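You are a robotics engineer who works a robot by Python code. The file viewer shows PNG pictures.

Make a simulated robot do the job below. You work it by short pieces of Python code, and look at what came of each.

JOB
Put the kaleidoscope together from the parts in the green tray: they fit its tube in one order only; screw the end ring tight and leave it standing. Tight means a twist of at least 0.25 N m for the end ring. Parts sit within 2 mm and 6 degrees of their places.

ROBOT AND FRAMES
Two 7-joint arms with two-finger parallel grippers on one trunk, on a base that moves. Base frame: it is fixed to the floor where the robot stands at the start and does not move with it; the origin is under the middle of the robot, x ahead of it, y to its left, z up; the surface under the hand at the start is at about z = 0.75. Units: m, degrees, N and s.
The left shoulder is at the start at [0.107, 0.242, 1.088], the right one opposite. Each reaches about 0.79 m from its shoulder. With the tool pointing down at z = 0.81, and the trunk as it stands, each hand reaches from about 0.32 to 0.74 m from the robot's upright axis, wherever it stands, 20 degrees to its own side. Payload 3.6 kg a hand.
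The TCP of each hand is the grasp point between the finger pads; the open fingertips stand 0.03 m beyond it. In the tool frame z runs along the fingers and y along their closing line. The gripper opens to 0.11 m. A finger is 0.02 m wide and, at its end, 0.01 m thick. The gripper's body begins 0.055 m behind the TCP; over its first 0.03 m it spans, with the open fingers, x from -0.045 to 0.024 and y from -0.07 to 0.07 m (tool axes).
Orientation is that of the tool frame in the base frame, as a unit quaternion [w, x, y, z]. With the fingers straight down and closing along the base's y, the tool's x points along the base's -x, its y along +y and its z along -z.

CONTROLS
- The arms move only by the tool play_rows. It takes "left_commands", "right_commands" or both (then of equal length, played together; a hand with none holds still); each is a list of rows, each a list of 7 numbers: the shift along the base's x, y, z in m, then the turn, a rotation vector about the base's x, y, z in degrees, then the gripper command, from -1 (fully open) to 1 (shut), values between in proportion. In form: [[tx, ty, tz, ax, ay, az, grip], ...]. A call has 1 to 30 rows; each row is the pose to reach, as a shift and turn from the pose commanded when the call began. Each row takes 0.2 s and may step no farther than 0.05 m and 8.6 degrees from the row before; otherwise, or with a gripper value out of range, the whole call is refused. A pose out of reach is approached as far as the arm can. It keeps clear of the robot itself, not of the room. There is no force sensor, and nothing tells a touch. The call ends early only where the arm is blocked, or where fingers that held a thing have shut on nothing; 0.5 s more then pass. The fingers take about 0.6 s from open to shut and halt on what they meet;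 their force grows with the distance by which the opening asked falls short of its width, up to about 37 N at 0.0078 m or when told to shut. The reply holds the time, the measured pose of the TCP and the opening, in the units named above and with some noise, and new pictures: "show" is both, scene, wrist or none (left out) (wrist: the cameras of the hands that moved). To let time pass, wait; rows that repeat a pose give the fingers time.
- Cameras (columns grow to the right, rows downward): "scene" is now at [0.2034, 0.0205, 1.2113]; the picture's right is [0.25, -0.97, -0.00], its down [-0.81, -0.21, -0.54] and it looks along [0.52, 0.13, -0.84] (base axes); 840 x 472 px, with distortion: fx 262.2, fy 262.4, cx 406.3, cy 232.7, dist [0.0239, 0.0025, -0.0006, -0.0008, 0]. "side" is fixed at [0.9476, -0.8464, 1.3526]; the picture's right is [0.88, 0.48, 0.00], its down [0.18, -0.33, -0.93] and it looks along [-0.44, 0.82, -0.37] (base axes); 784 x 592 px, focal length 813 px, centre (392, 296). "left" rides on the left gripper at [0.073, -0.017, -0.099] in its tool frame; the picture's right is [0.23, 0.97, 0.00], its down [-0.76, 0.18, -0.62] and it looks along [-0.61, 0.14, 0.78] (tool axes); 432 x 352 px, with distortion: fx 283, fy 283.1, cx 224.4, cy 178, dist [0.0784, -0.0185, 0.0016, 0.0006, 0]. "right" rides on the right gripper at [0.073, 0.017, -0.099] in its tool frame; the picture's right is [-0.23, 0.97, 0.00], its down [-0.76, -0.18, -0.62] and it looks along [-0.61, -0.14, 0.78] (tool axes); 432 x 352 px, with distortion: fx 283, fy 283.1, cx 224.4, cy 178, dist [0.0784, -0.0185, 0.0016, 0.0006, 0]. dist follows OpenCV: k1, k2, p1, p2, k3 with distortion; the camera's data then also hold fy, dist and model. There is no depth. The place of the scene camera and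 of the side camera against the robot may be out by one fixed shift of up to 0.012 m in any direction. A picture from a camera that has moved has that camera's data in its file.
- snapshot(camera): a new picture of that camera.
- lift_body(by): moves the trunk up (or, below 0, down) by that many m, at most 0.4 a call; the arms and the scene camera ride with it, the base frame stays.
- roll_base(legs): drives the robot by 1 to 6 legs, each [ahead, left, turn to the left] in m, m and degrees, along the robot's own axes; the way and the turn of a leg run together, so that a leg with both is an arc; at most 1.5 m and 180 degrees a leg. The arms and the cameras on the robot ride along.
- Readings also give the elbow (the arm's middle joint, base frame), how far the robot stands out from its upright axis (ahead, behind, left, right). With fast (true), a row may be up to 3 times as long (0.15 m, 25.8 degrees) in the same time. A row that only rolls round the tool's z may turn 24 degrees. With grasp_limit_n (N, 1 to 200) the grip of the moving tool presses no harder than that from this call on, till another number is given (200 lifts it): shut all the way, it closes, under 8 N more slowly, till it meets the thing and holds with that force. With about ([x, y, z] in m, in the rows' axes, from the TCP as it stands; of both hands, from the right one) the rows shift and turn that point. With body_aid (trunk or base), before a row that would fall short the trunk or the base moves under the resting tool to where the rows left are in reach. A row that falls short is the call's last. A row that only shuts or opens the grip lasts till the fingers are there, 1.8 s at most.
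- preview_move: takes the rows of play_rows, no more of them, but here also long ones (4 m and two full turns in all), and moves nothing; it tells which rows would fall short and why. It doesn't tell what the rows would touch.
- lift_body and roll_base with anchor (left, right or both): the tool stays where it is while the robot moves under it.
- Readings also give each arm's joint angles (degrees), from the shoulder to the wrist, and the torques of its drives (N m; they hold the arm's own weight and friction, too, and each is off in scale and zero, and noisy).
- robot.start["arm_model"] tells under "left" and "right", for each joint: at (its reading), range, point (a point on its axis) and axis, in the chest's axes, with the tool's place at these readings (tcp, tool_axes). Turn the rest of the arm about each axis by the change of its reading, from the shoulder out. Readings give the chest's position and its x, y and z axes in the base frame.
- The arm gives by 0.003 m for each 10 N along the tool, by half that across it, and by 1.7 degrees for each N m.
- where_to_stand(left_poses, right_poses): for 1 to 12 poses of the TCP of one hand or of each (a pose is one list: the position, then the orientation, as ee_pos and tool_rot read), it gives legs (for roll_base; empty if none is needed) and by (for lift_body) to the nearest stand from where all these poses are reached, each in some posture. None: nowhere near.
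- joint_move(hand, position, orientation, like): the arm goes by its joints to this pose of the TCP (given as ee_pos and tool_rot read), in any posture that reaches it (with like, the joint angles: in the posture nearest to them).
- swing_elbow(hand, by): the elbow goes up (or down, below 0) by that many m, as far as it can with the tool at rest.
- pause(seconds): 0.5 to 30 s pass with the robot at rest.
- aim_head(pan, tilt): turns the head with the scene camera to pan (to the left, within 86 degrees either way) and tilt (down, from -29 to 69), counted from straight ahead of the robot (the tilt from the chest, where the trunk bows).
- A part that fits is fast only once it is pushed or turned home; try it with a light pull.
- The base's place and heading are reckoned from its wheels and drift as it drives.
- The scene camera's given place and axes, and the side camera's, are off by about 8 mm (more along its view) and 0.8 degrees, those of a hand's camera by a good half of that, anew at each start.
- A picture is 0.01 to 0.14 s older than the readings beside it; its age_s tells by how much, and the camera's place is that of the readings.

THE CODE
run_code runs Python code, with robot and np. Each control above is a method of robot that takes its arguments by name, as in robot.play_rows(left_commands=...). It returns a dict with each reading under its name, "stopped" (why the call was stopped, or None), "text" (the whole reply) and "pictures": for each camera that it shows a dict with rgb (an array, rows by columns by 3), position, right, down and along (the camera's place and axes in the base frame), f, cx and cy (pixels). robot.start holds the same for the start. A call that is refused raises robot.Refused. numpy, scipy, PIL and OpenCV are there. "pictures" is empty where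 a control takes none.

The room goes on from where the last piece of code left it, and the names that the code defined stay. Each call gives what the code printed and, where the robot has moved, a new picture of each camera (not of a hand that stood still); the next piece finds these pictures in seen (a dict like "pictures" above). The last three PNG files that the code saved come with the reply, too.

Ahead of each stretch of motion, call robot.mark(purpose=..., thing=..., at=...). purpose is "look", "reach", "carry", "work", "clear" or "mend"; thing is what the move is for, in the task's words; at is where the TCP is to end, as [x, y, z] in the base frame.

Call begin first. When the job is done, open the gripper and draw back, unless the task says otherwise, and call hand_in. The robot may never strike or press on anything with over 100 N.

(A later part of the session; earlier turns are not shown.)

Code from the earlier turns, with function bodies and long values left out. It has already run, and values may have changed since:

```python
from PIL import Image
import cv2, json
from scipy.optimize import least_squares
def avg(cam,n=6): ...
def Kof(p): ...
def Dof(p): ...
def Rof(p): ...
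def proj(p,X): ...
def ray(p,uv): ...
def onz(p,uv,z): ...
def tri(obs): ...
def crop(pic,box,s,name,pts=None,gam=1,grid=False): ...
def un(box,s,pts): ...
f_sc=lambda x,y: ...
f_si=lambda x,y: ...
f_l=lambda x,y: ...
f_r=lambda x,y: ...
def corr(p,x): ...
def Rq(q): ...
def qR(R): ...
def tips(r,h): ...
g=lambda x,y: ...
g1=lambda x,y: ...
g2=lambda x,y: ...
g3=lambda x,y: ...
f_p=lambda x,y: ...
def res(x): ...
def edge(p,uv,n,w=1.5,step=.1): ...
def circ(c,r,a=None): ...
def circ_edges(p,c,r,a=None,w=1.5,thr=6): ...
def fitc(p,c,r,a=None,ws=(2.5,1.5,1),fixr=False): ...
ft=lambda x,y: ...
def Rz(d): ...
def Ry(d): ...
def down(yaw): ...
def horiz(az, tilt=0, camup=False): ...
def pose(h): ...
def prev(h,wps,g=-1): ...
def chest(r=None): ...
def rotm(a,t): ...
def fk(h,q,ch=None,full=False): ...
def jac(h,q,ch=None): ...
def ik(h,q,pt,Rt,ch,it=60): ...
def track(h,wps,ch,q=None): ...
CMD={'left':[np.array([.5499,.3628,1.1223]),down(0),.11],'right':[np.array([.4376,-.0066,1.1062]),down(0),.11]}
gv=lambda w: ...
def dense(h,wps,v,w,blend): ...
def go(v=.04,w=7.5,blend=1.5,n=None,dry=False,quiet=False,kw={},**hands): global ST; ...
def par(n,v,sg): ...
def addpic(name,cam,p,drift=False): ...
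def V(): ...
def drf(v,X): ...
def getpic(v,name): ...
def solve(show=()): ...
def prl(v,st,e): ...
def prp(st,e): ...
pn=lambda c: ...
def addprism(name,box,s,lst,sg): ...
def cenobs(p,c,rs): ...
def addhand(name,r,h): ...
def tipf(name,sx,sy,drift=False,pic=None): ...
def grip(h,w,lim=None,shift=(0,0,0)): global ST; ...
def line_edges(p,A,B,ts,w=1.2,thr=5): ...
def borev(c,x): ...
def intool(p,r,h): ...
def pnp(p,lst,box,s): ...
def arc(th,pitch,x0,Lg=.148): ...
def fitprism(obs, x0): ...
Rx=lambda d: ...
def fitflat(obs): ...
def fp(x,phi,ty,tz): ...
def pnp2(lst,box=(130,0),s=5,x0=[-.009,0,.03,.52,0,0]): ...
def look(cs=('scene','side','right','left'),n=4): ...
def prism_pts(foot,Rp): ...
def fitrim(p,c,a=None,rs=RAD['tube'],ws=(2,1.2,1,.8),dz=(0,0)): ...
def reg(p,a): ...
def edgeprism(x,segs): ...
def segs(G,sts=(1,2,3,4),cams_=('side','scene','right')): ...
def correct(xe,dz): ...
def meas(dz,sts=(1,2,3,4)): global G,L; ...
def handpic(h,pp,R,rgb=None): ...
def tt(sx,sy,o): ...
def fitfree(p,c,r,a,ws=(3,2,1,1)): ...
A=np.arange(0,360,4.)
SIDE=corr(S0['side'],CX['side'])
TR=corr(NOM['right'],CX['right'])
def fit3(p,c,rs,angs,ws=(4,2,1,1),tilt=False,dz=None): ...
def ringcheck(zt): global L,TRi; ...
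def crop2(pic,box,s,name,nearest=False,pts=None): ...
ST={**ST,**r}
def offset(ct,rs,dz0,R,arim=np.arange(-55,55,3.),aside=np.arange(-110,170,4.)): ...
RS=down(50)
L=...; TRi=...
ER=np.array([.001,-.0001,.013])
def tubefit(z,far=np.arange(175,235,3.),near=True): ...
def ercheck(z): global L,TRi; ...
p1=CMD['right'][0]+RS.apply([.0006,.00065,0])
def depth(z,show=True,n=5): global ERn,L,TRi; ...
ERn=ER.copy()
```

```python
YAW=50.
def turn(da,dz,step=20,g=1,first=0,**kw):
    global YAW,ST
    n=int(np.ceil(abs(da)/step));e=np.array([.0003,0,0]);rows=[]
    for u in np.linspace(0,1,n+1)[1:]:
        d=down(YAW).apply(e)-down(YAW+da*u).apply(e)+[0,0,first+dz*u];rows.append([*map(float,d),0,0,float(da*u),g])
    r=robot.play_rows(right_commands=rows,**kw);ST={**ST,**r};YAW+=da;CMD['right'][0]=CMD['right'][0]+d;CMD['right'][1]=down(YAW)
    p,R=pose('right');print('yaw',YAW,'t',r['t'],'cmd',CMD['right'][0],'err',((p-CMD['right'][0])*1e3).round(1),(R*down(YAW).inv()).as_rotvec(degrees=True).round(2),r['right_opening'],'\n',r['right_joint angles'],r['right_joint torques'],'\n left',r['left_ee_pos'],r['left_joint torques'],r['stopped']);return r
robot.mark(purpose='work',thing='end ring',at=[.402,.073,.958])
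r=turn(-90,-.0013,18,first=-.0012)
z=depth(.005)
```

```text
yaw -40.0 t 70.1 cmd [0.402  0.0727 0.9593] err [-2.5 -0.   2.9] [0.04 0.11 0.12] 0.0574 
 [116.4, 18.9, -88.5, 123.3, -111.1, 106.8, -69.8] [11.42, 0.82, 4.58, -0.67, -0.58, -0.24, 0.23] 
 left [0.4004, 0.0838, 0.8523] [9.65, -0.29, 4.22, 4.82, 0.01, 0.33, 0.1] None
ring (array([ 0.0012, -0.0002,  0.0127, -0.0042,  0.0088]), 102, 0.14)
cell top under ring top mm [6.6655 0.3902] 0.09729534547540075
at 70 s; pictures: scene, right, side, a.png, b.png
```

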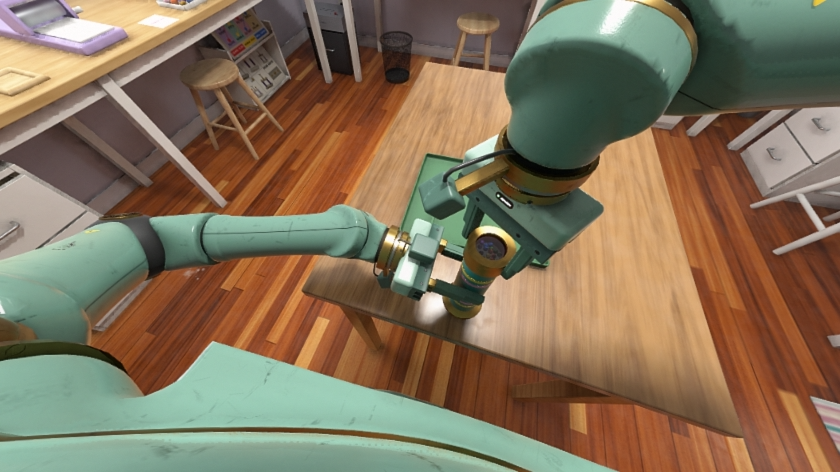

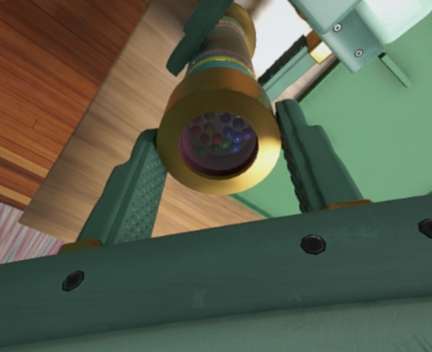

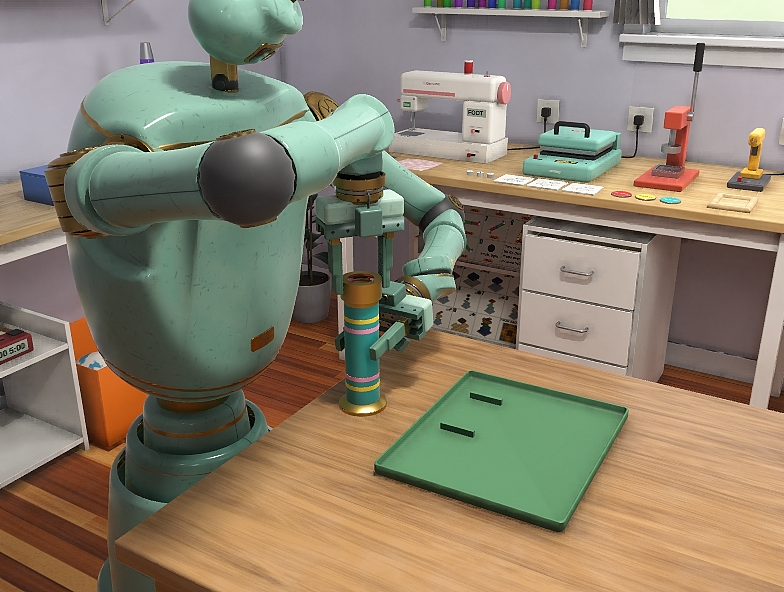

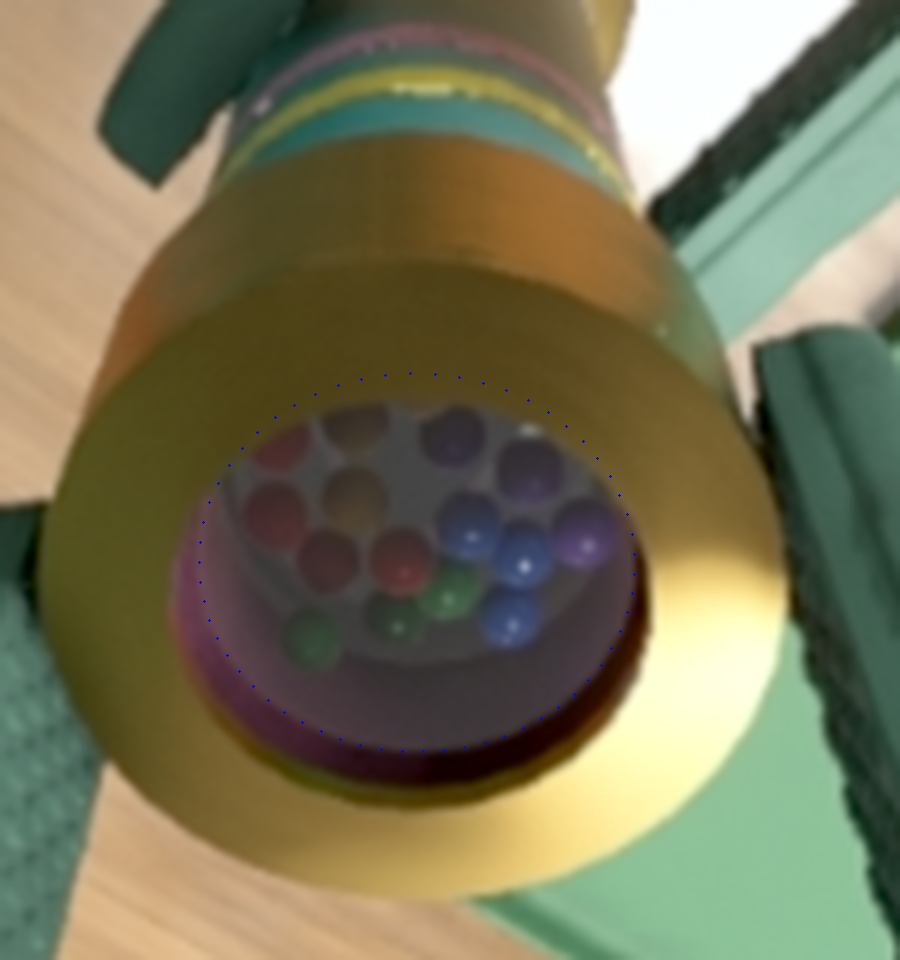

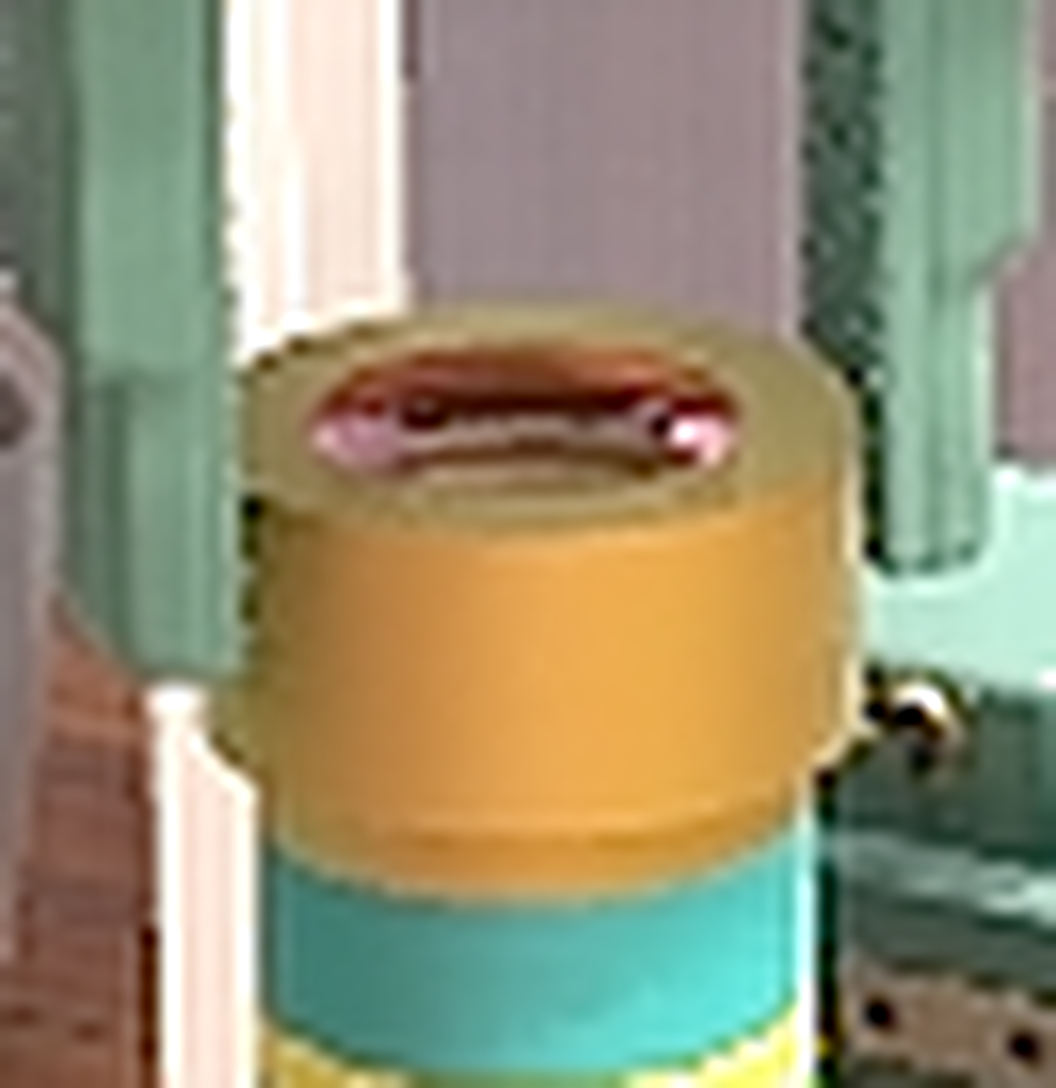

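```python
r=turn(-120,-.0003,20)
z=depth(.006)
```

```text
yaw -160.0 t 71.7 cmd [0.4014 0.0728 0.959 ] err [-0.6 -0.6  4. ] [-0.09 -0.13  0.15] 0.0574 
 [103.8, 17.1, -77.0, 123.4, -127.6, 126.1, 42.2] [11.53, 0.09, 4.5, -0.32, -0.51, -0.34, 0.17] 
 left [0.4004, 0.0838, 0.8523] [9.62, -0.67, 4.4, 4.69, 0.19, 0.24, -0.07] None
ring (array([ 0.0012, -0.0001,  0.0126,  0.0004,  0.0097]), 112, 0.11)
cell top under ring top mm [ 6.3118 -0.0415] 0.07897677380378376
at 72 s; pictures: scene, right, side, a.png, b.png
```

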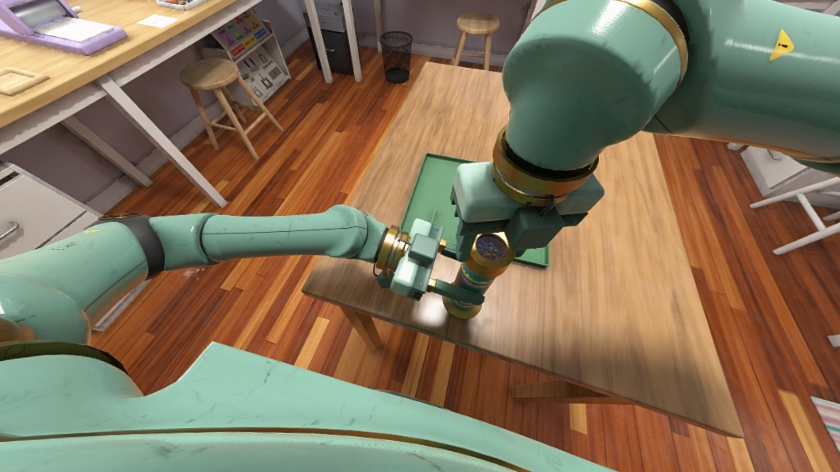

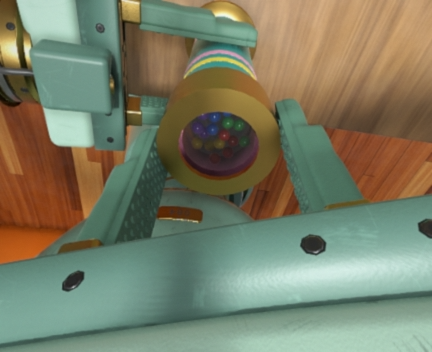

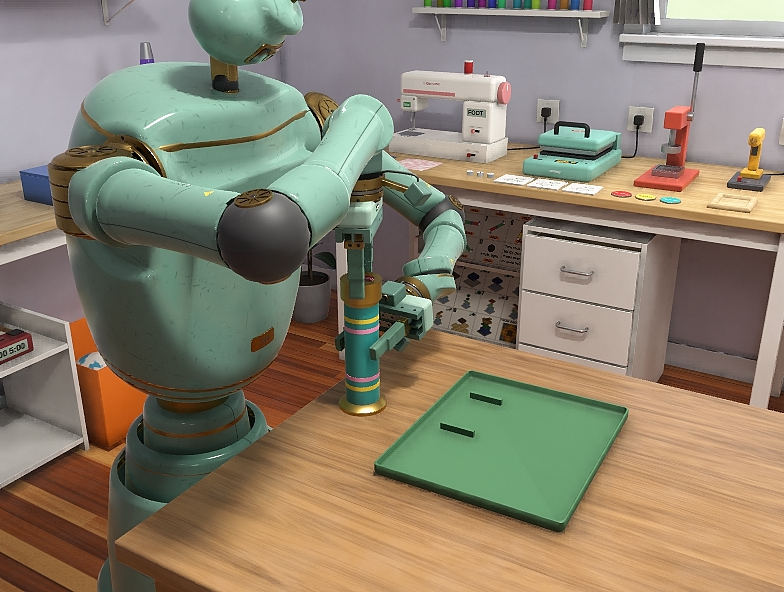

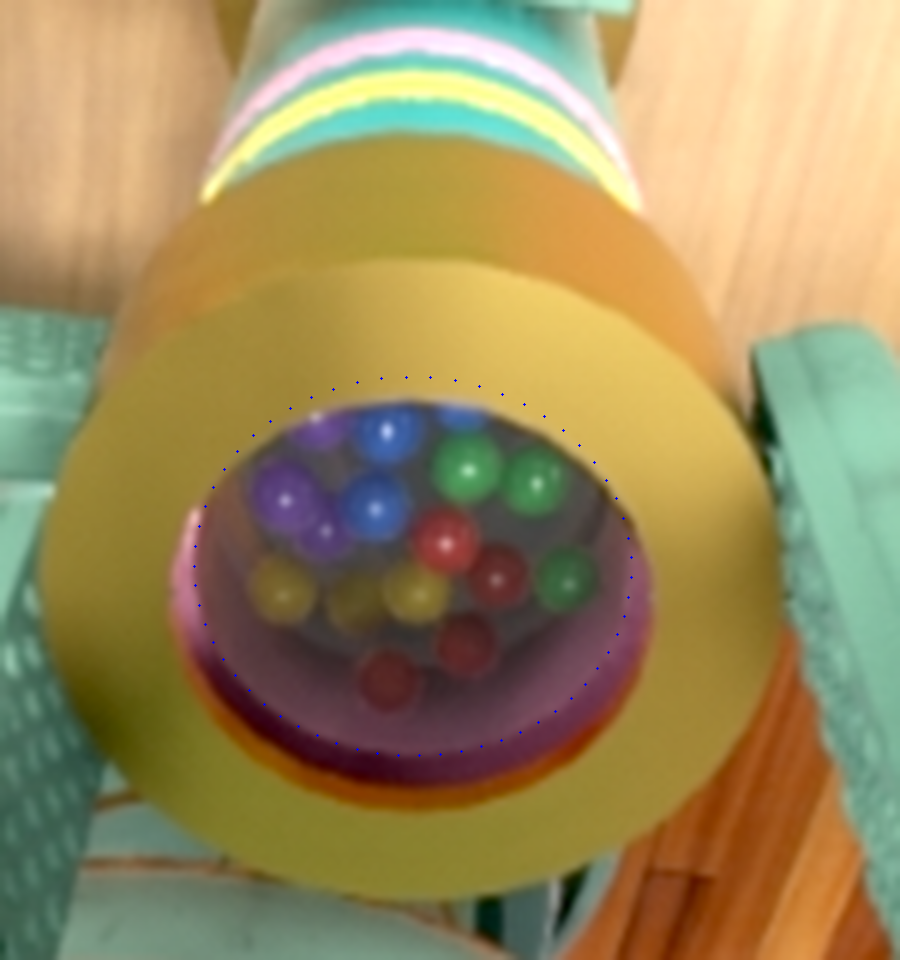

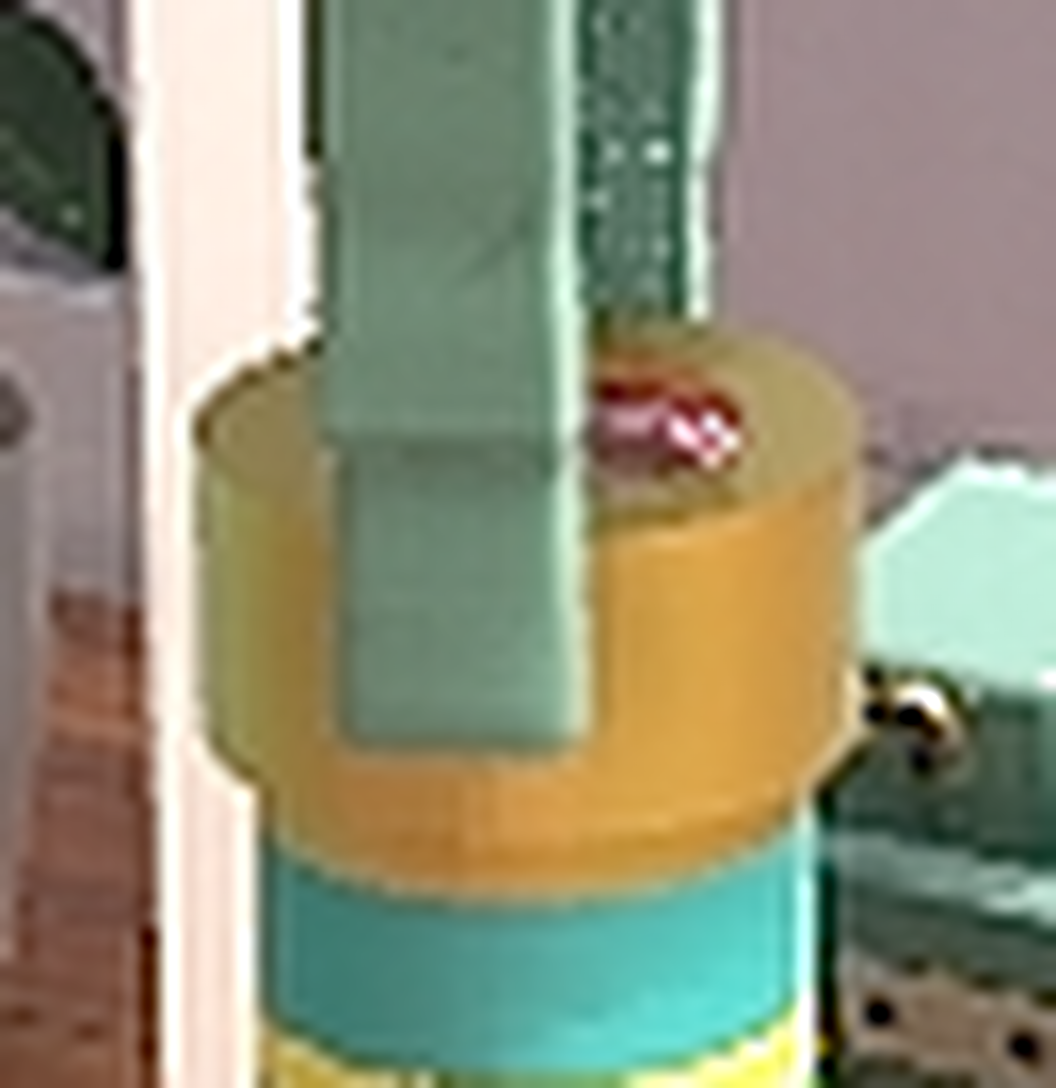

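```python
print(robot.preview_move(right_commands=[[0,0,0,0,0,-20.*i,1] for i in range(1,7)])['text'])
r=turn(-120,-.0003,20)
z=depth(.0056)
def ringz(n=4):
    sd=dict(SIDE,rgb=avg('side',n)['rgb']);return sd
```

```text
every row is in reach
yaw -280.0 t 73.4 cmd [0.4018 0.0732 0.9587] err [-1.6 -1.4  1.8] [-0.01 -0.16  0.02] 0.0574 
 [96.2, 15.2, -70.4, 123.4, -140.5, 139.7, 153.7] [11.8, 0.04, 3.91, 0.41, -0.06, 0.12, 0.13] 
 left [0.4003, 0.0837, 0.8523] [9.7, 0.41, 4.44, 4.64, 0.23, 0.44, -0.02] None
ring (array([ 0.0008, -0.0002,  0.0133,  0.0029, -0.0006]), 108, 0.13)
cell top under ring top mm [ 5.2586 -0.0171] 0.08719589334796432
at 73 s; pictures: scene, right, side, a.png, b.png
```

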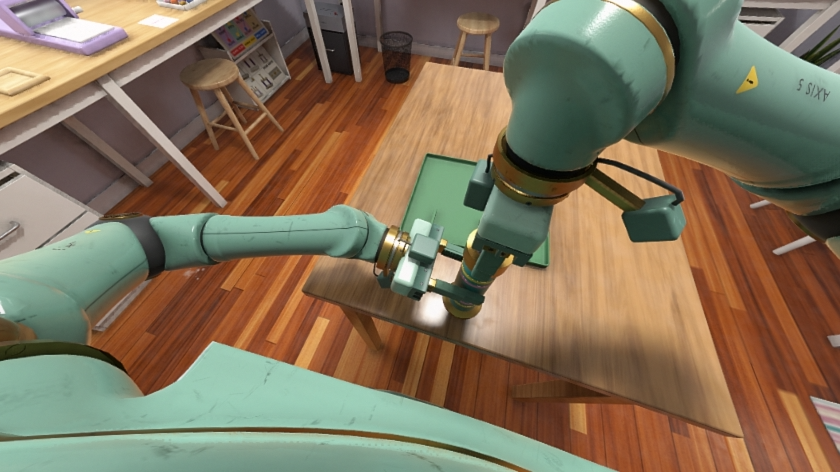

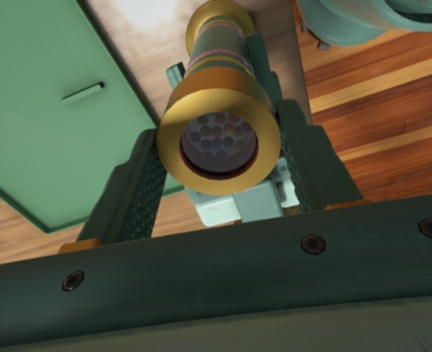

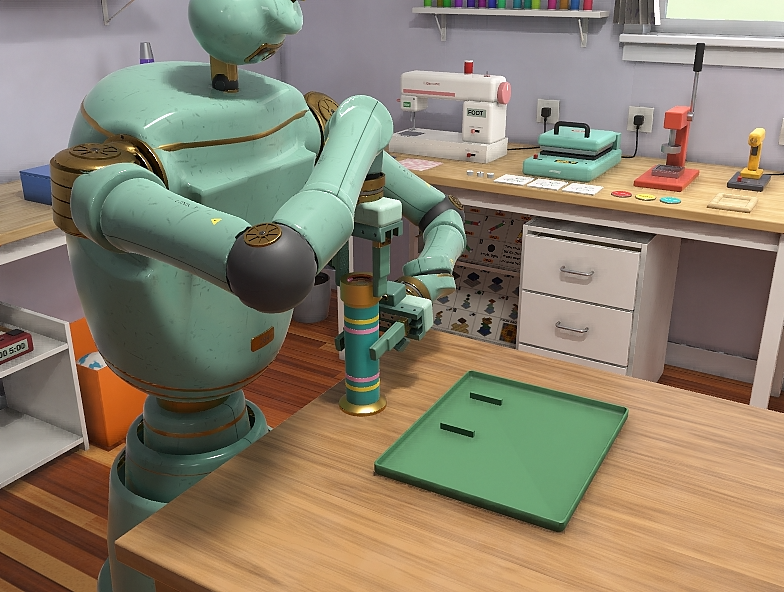

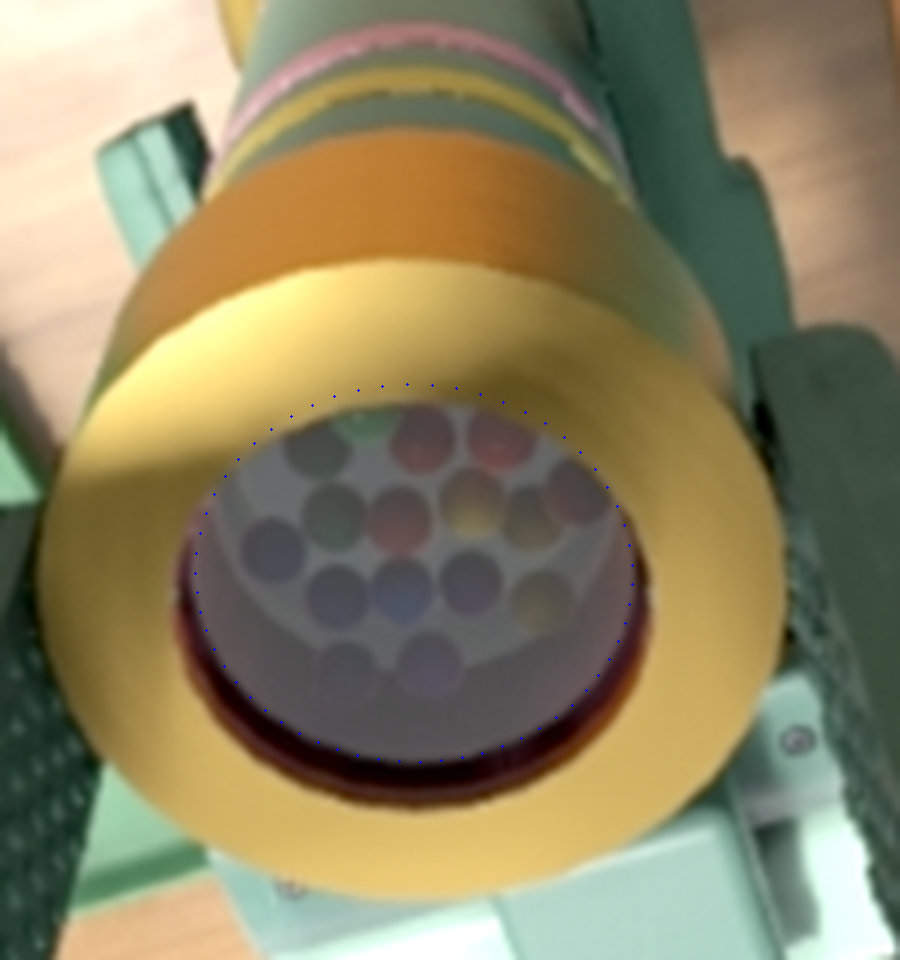

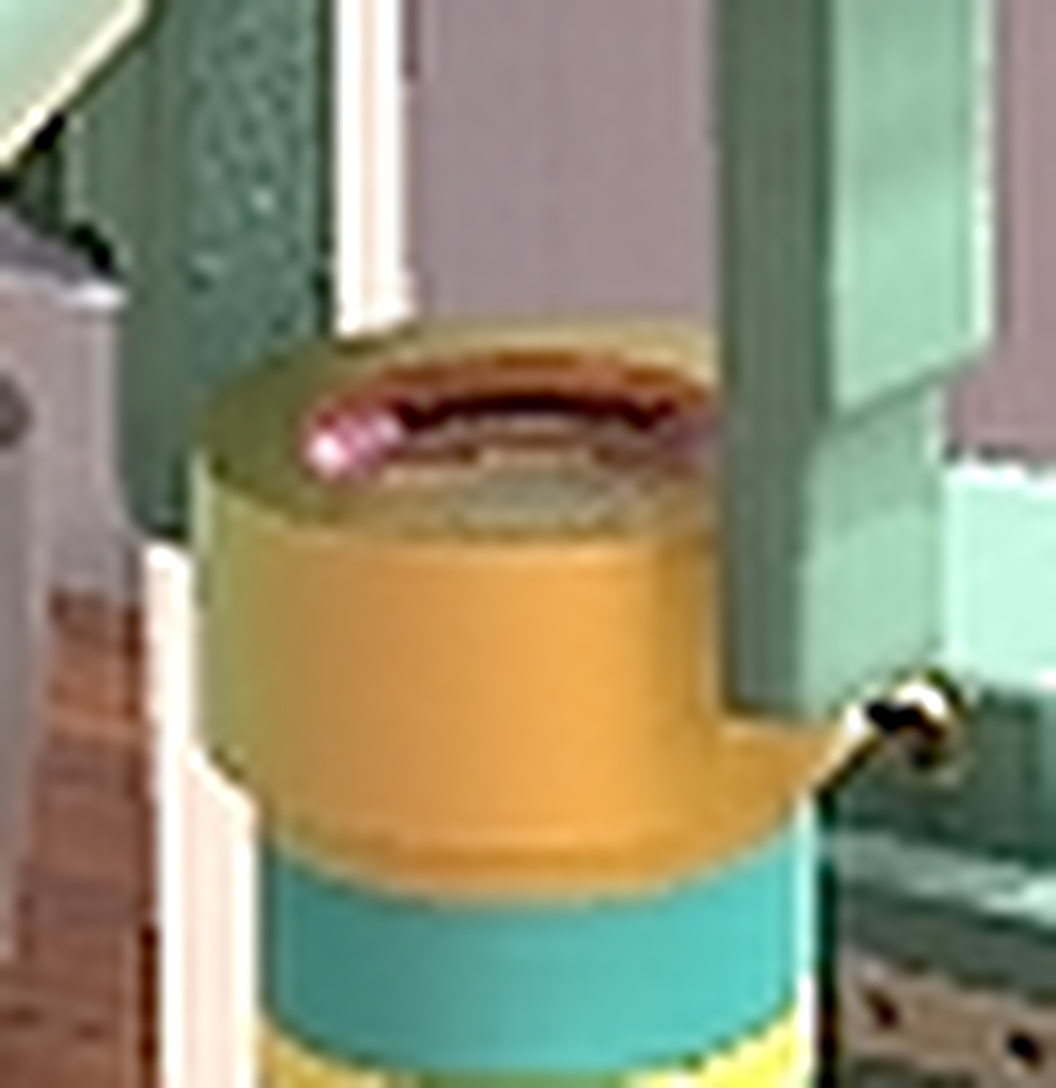

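```python
print(robot.preview_move(right_commands=[[0,0,0,0,0,23.*i,1] for i in range(1,16)])['text'])
r=grip('right',.067)
r=turn(345,0,23.5,g=gv(.067))
z=depth(.0053,False)
r=grip('right',0,13)
r=turn(-180,-.0017,22.5)
z=depth(.0038)
```

```text
every row is in reach
right t 73.9 [0.4009, 0.0721, 0.9586] open 0.0666 [96.0, 15.2, -70.6, 123.4, -140.7, 139.5, 153.8] [12.91, 0.45, 5.22, 1.18, -0.05, 0.14, 0.19] None
yaw 65.0 t 77.4 cmd [0.4019 0.0732 0.9587] err [-1.4 -0.9  1.3] [0.1  0.06 0.5 ] 0.0666 
 [127.1, 18.1, -98.9, 123.3, -99.5, 92.0, -171.4] [12.49, 1.57, 5.6, -0.92, 0.0, 0.15, 0.17] 
 left [0.4004, 0.0836, 0.8523] [9.68, 1.03, 4.67, 4.3, 0.05, 0.49, 0.09] None
ring (array([ 0.0012, -0.0005,  0.0116, -0.086 ,  0.0322]), 74, 0.25)
cell top under ring top mm [ 4.2704 -0.0699] 0.08551815276054275
right t 78.6 [0.4004, 0.0721, 0.9595] open 0.0562 [127.0, 18.1, -98.9, 123.3, -99.4, 92.0, -171.1] [12.98, 1.57, 5.78, -1.0, 0.12, 0.2, 0.18] None
yaw -115.0 t 80.7 cmd [0.4016 0.0727 0.957 ] err [-1.3 -1.5  1.5] [-0.12  0.19 -0.58] 0.0562 
 [114.7, 18.7, -87.8, 123.4, -113.2, 108.5, 5.5] [12.94, 1.06, 5.9, -0.47, -0.6, -0.09, 0.16] 
 left [0.4004, 0.0837, 0.8524] [9.78, -0.54, 3.52, 5.21, 0.02, 0.31, 0.03] None
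ring (array([ 0.0009, -0.0002,  0.011 , -0.001 , -0.0068]), 101, 0.11)
cell top under ring top mm [5.1792 0.4628] 0.09444845305459088
at 81 s; pictures: scene, right, side, a.png, b.png
```

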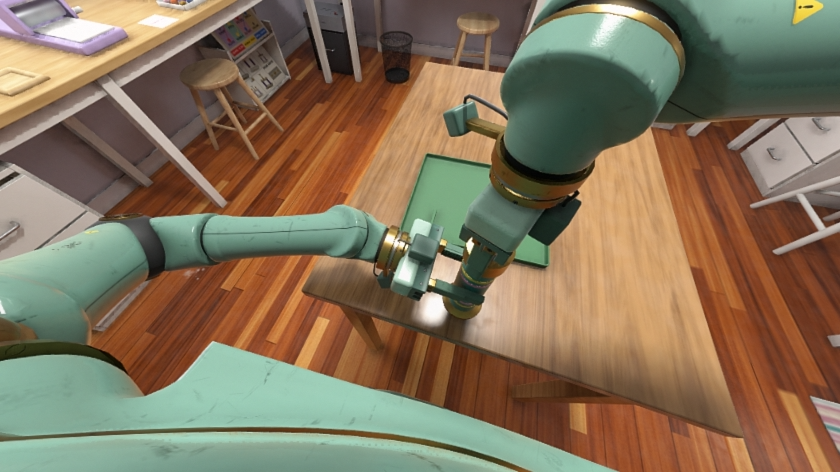

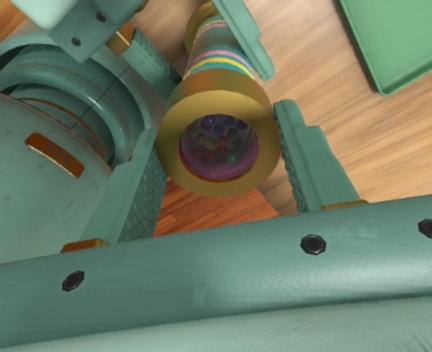

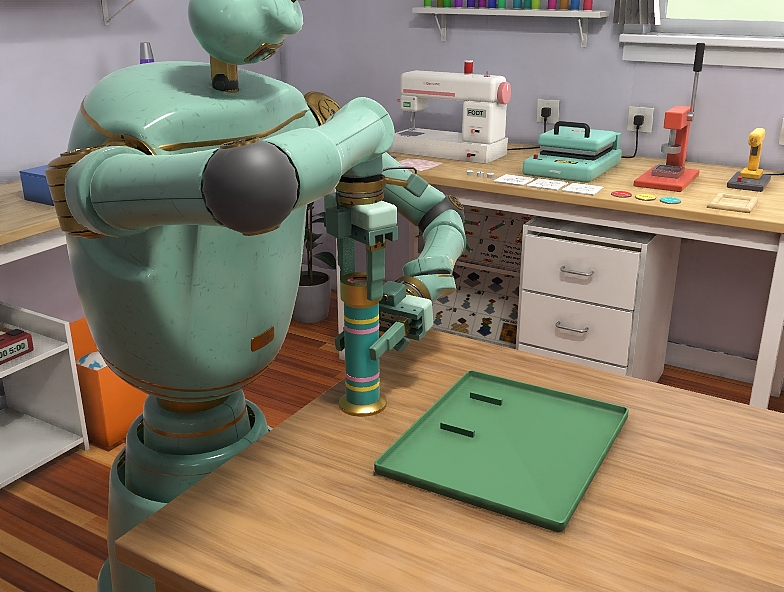

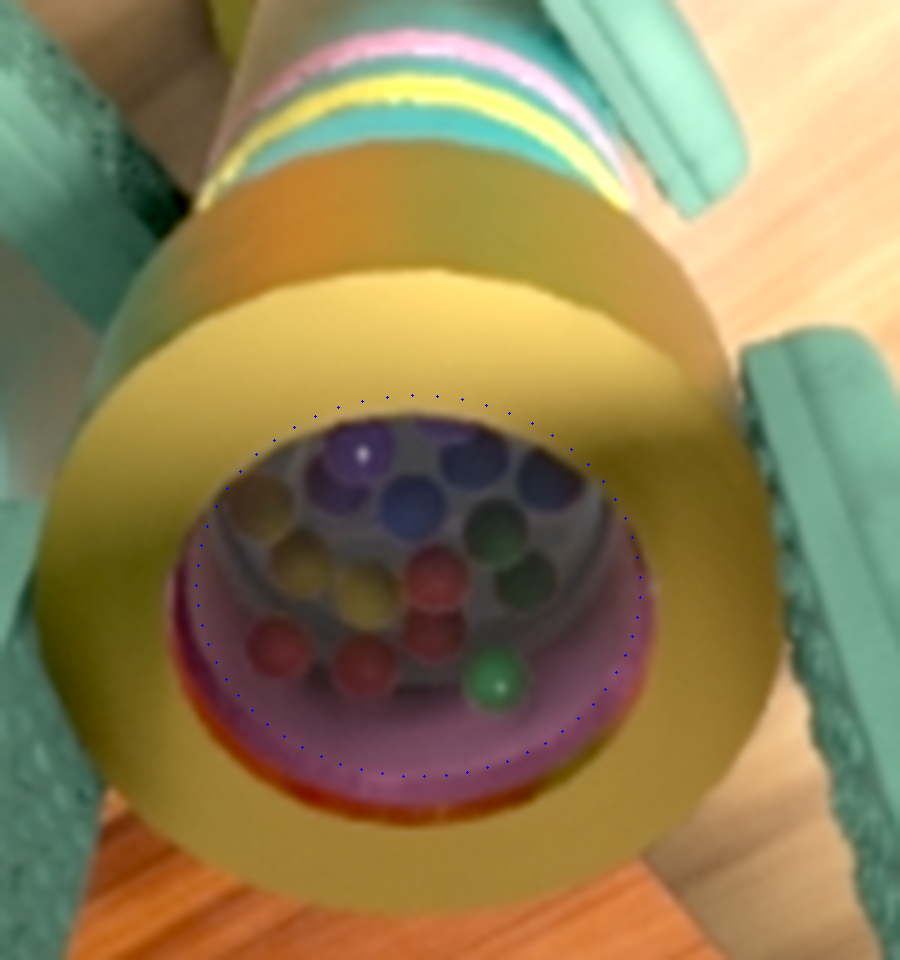

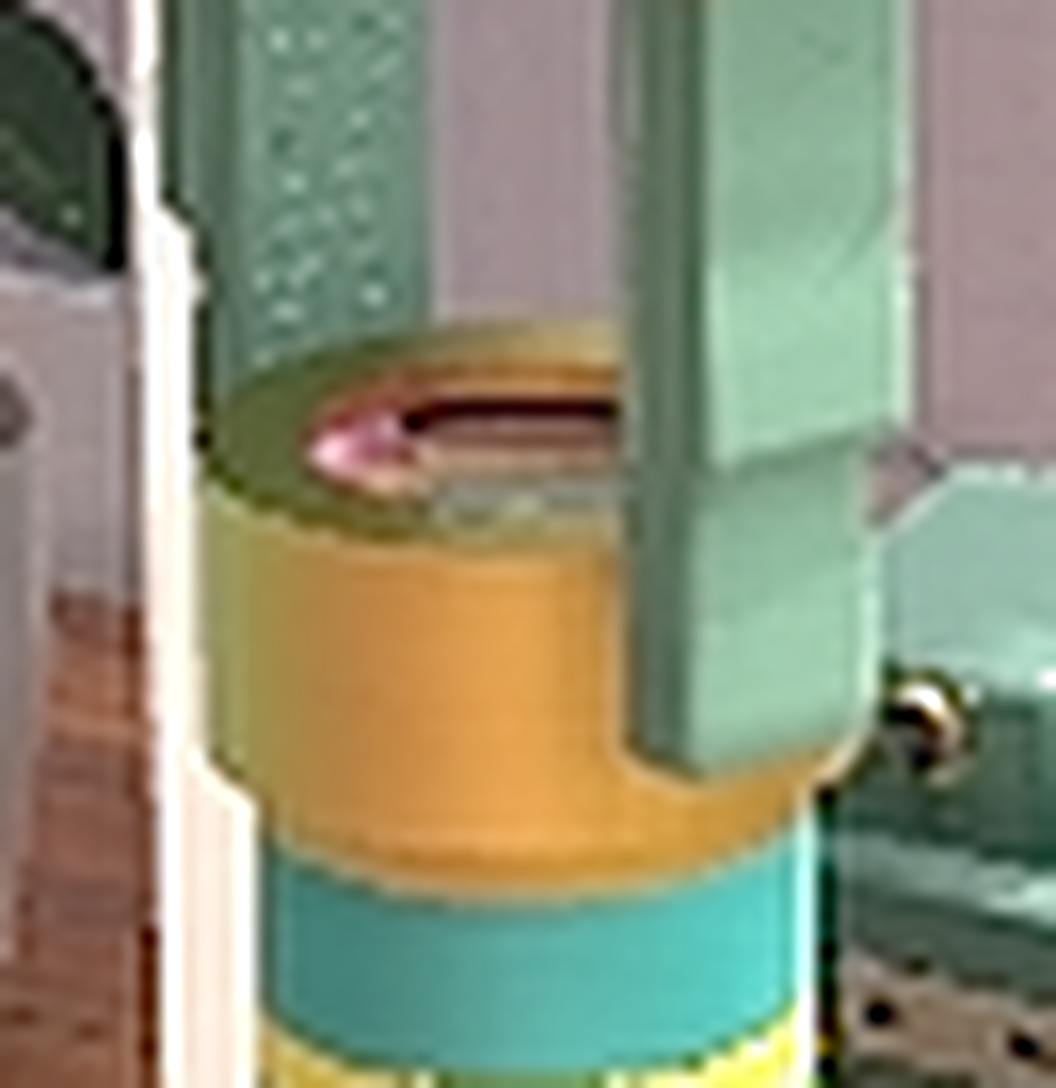

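```python
ch=chest()
def Jat(h,q,X):
    p,R,pts,ax=fk(h,q,ch,True);return np.r_[np.cross(ax,X-pts).T,ax.T]
X=np.array([.401,.072,.935])
print(Jat('left',ST['left_joint angles'],X).T.round(2));print(Jat('right',ST['right_joint angles'],X).T.round(2))
Lprev=look(('right','side','left','scene'),12)
def hp(pic,box,s,name):
    a=np.asarray(pic['rgb'],float).mean(2);a=(a-cv2.GaussianBlur(a,(0,0),2.5))[box[1]:box[3],box[0]:box[2]]
    Image.fromarray(cv2.resize(np.clip(128+a*35,0,255).astype(np.uint8),None,fx=s,fy=s,interpolation=cv2.INTER_CUBIC)).save(name)
hp(Lprev['right'],(150,55,300,205),7,'a.png');crop2(Lprev['right'],(170,105,270,190),11,'b.png');crop2(Lprev['side'],(336,266,388,312),22,'c.png',True)
```

```text
[[ 0.16  0.    0.25  0.   -1.   -0.  ]
 [ 0.17  0.28 -0.21  0.79  0.    0.61]
 [ 0.26  0.08  0.3  -0.44 -0.69  0.57]
 [-0.35 -0.05  0.32 -0.64 -0.21 -0.74]
 [ 0.05  0.02  0.07 -0.3   0.95 -0.01]
 [ 0.18  0.02  0.09 -0.45  0.39  0.8 ]
 [ 0.08 -0.   -0.    0.05  0.98  0.17]]
[[ 0.16  0.    0.25  0.   -1.   -0.  ]
 [ 0.21 -0.22  0.04  0.19 -0.   -0.98]
 [ 0.01  0.19  0.28  0.93 -0.32  0.18]
 [-0.27 -0.09 -0.06 -0.2  -0.04  0.98]
 [-0.21 -0.05 -0.   -0.26  0.97 -0.02]
 [-0.06 -0.17  0.   -0.81  0.29 -0.5 ]
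 [ 0.   -0.    0.    0.   -0.   -1.  ]]
at 81 s; pictures: a.png, b.png, c.png
```

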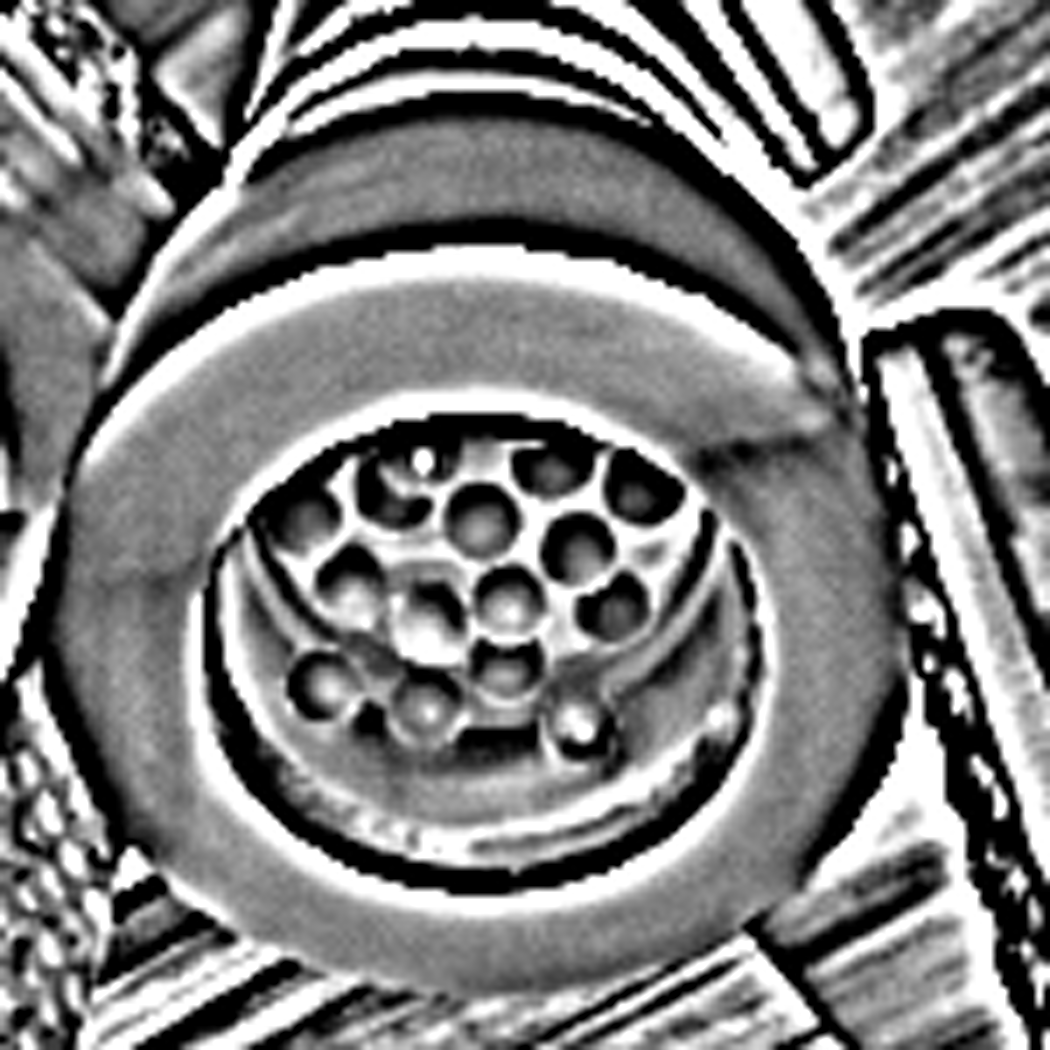

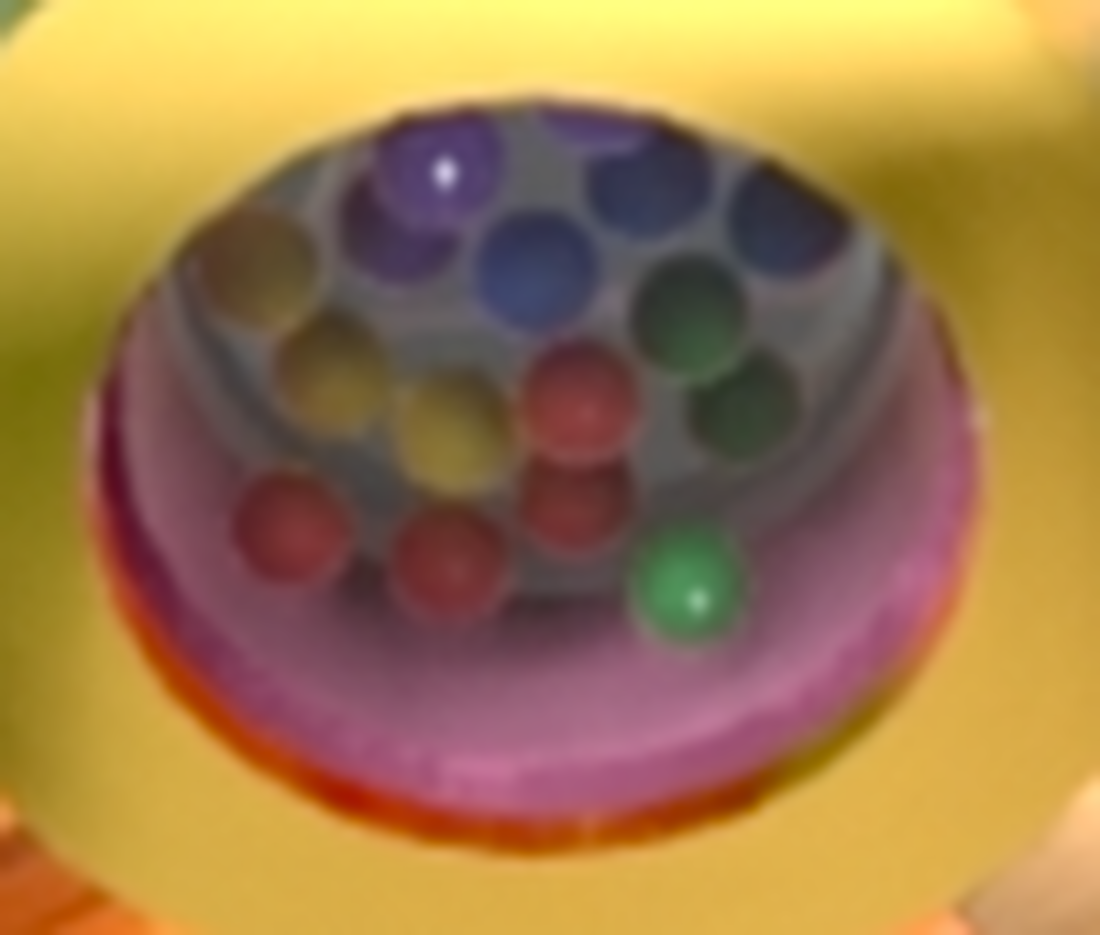

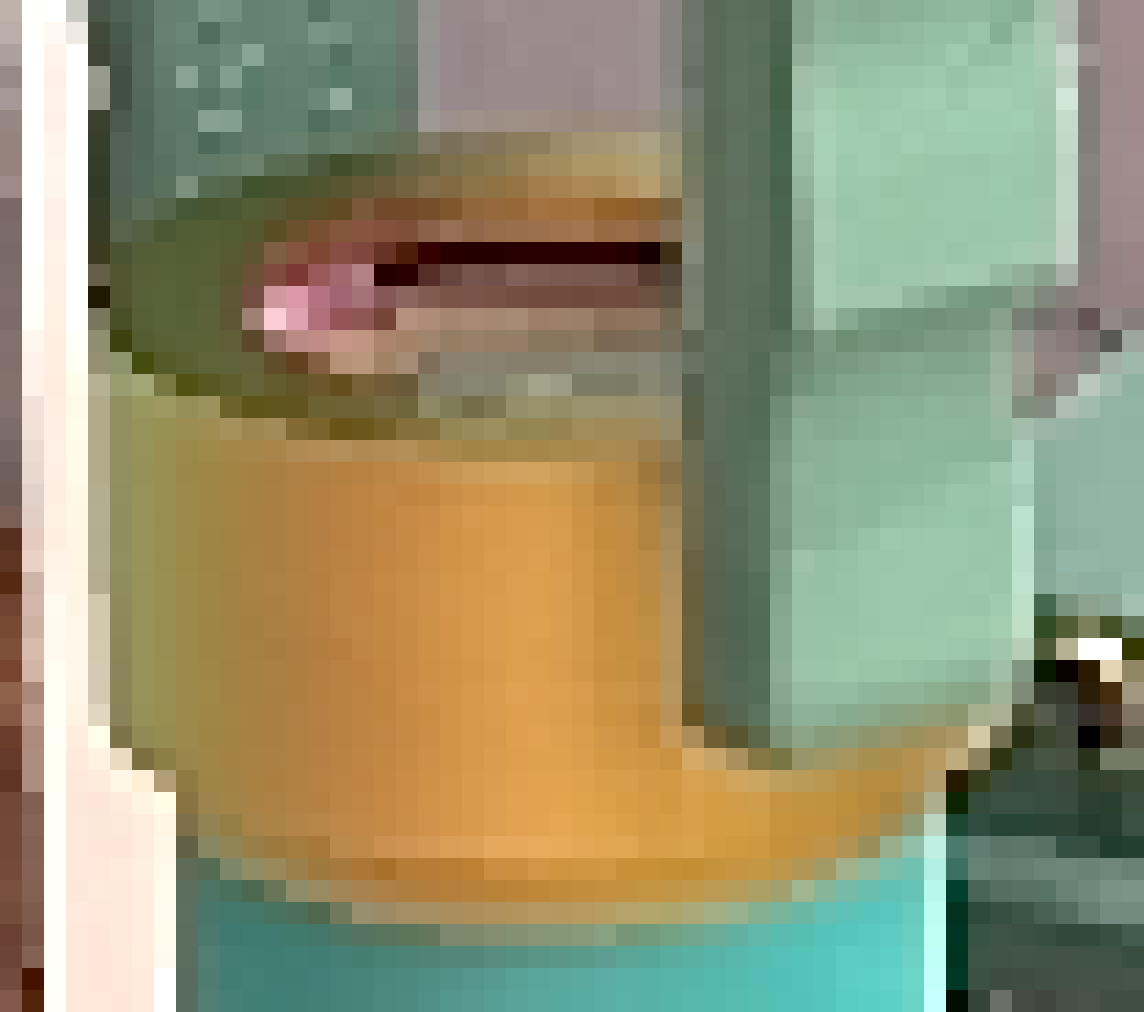

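```python
r=turn(-5,0,2.5)
r=turn(-5,0,2.5)
```

```text
yaw -120.0 t 81.5 cmd [0.4016 0.0727 0.957 ] err [-1.2 -1.1  1.5] [-0.11  0.2  -0.1 ] 0.0558 
 [114.3, 18.6, -87.4, 123.3, -113.5, 109.0, 9.9] [13.74, 0.77, 5.35, -1.28, -0.58, -0.3, 0.17] 
 left [0.4004, 0.0839, 0.8524] [9.44, -0.8, 3.83, 5.45, 0.06, 0.09, -0.01] None
yaw -125.0 t 82.5 cmd [0.4016 0.0727 0.957 ] err [-1.3 -1.6  1.4] [-0.    0.26  0.18] 0.0558 
 [113.9, 18.7, -87.1, 123.4, -114.0, 109.5, 14.6] [13.06, 0.96, 5.43, -0.67, -0.47, -0.11, 0.17] 
 left [0.4003, 0.0836, 0.8524] [9.76, 0.51, 3.85, 5.01, 0.05, 0.29, 0.02] None
at 83 s; pictures: scene, right, side
```

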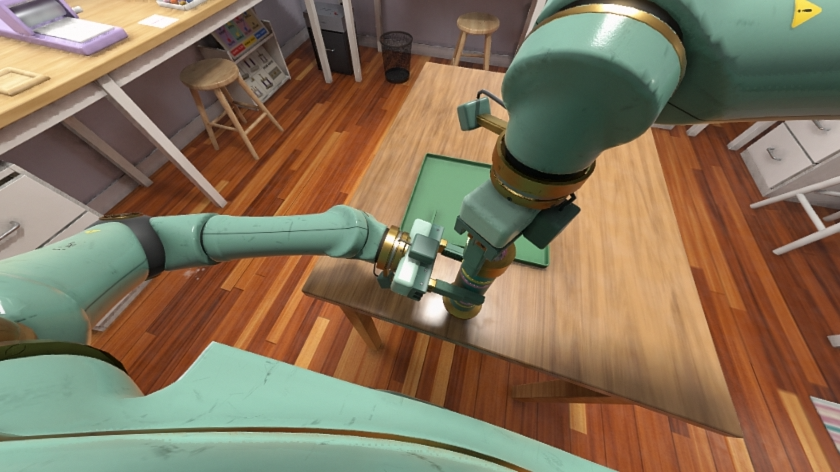

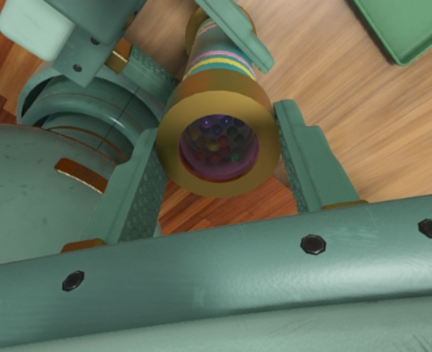

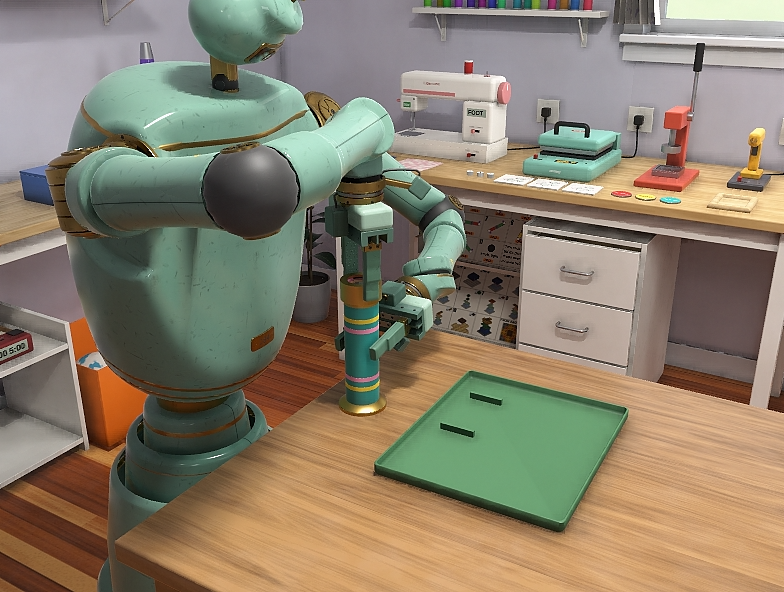

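```python
HIST=[]
def track_ring():
    global ERn
    z=depth(.0048,True,8);HIST.append((YAW,L,dict(ST)))
    sd=dict(SIDE,rgb=L['side']['rgb']);fa=(YAW+90)
    free=lambda a,lim: np.abs((a-fa+90)%180-90)>lim
    a=np.arange(0,360,3.)
    # side view: drop the points that the near finger hides
    pp,R=CMD['right'][:2];cand=[pp+R.apply([[sx*.011,sg*t,.012] for sx in(-1,1) for t in(.028,.043)]) for sg in(-1,1)]
    nf=min(cand,key=lambda c:np.linalg.norm(c.mean(0)-sd['position']));u=proj(sd,nf)[:,0]
    x=np.array([.4008,.9465])
    for w in(1.2,1,.8):
        E=[]
        for rr in(.029,.0186):
            uu=proj(sd,circ([x[0],.0716,x[1]],rr,a))[:,0];E.append(circ_edges(sd,[x[0],.0716,x[1]],rr,a[(uu<u.min()-1)|(uu>u.max()+1)],w))
        x=least_squares(lambda x:np.concatenate([((proj(sd,circ([x[0],.0716,x[1]],rr,e[0]))-e[1])*e[2]).sum(1) for rr,e in zip((.029,.0186),E)]),x,loss='soft_l1',f_scale=.3,x_scale=.001).x
    print('side: ring top x,z mm',x*1e3)
track_ring()
r=turn(-165,-.001,21)
track_ring()
```

```text
ring (array([ 0.001 , -0.0002,  0.0108, -0.0019,  0.0022]), 102, 0.1)
cell top under ring top mm [ 5.034 -0.138] 0.07515056727007824
side: ring top x,z mm [401.0308 946.7421]
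yaw -290.0 t 84.5 cmd [0.4018 0.0732 0.956 ] err [-0.8 -1.   2.1] [-0.16  0.03 -0.2 ] 0.0558 
 [95.4, 15.0, -70.3, 123.5, -141.9, 140.6, 163.2] [12.31, 0.11, 4.99, 0.29, -0.55, -0.37, 0.16] 
 left [0.4002, 0.0836, 0.8524] [10.08, 0.13, 3.94, 5.67, 0.11, 0.24, 0.02] None
ring (array([ 0.0012, -0.0002,  0.0106, -0.0068,  0.0012]), 100, 0.1)
cell top under ring top mm [ 3.9746 -0.0808] 0.08824980507815207
side: ring top x,z mm [400.9327 946.2765]
at 85 s; pictures: scene, right, side, a.png, b.png
```

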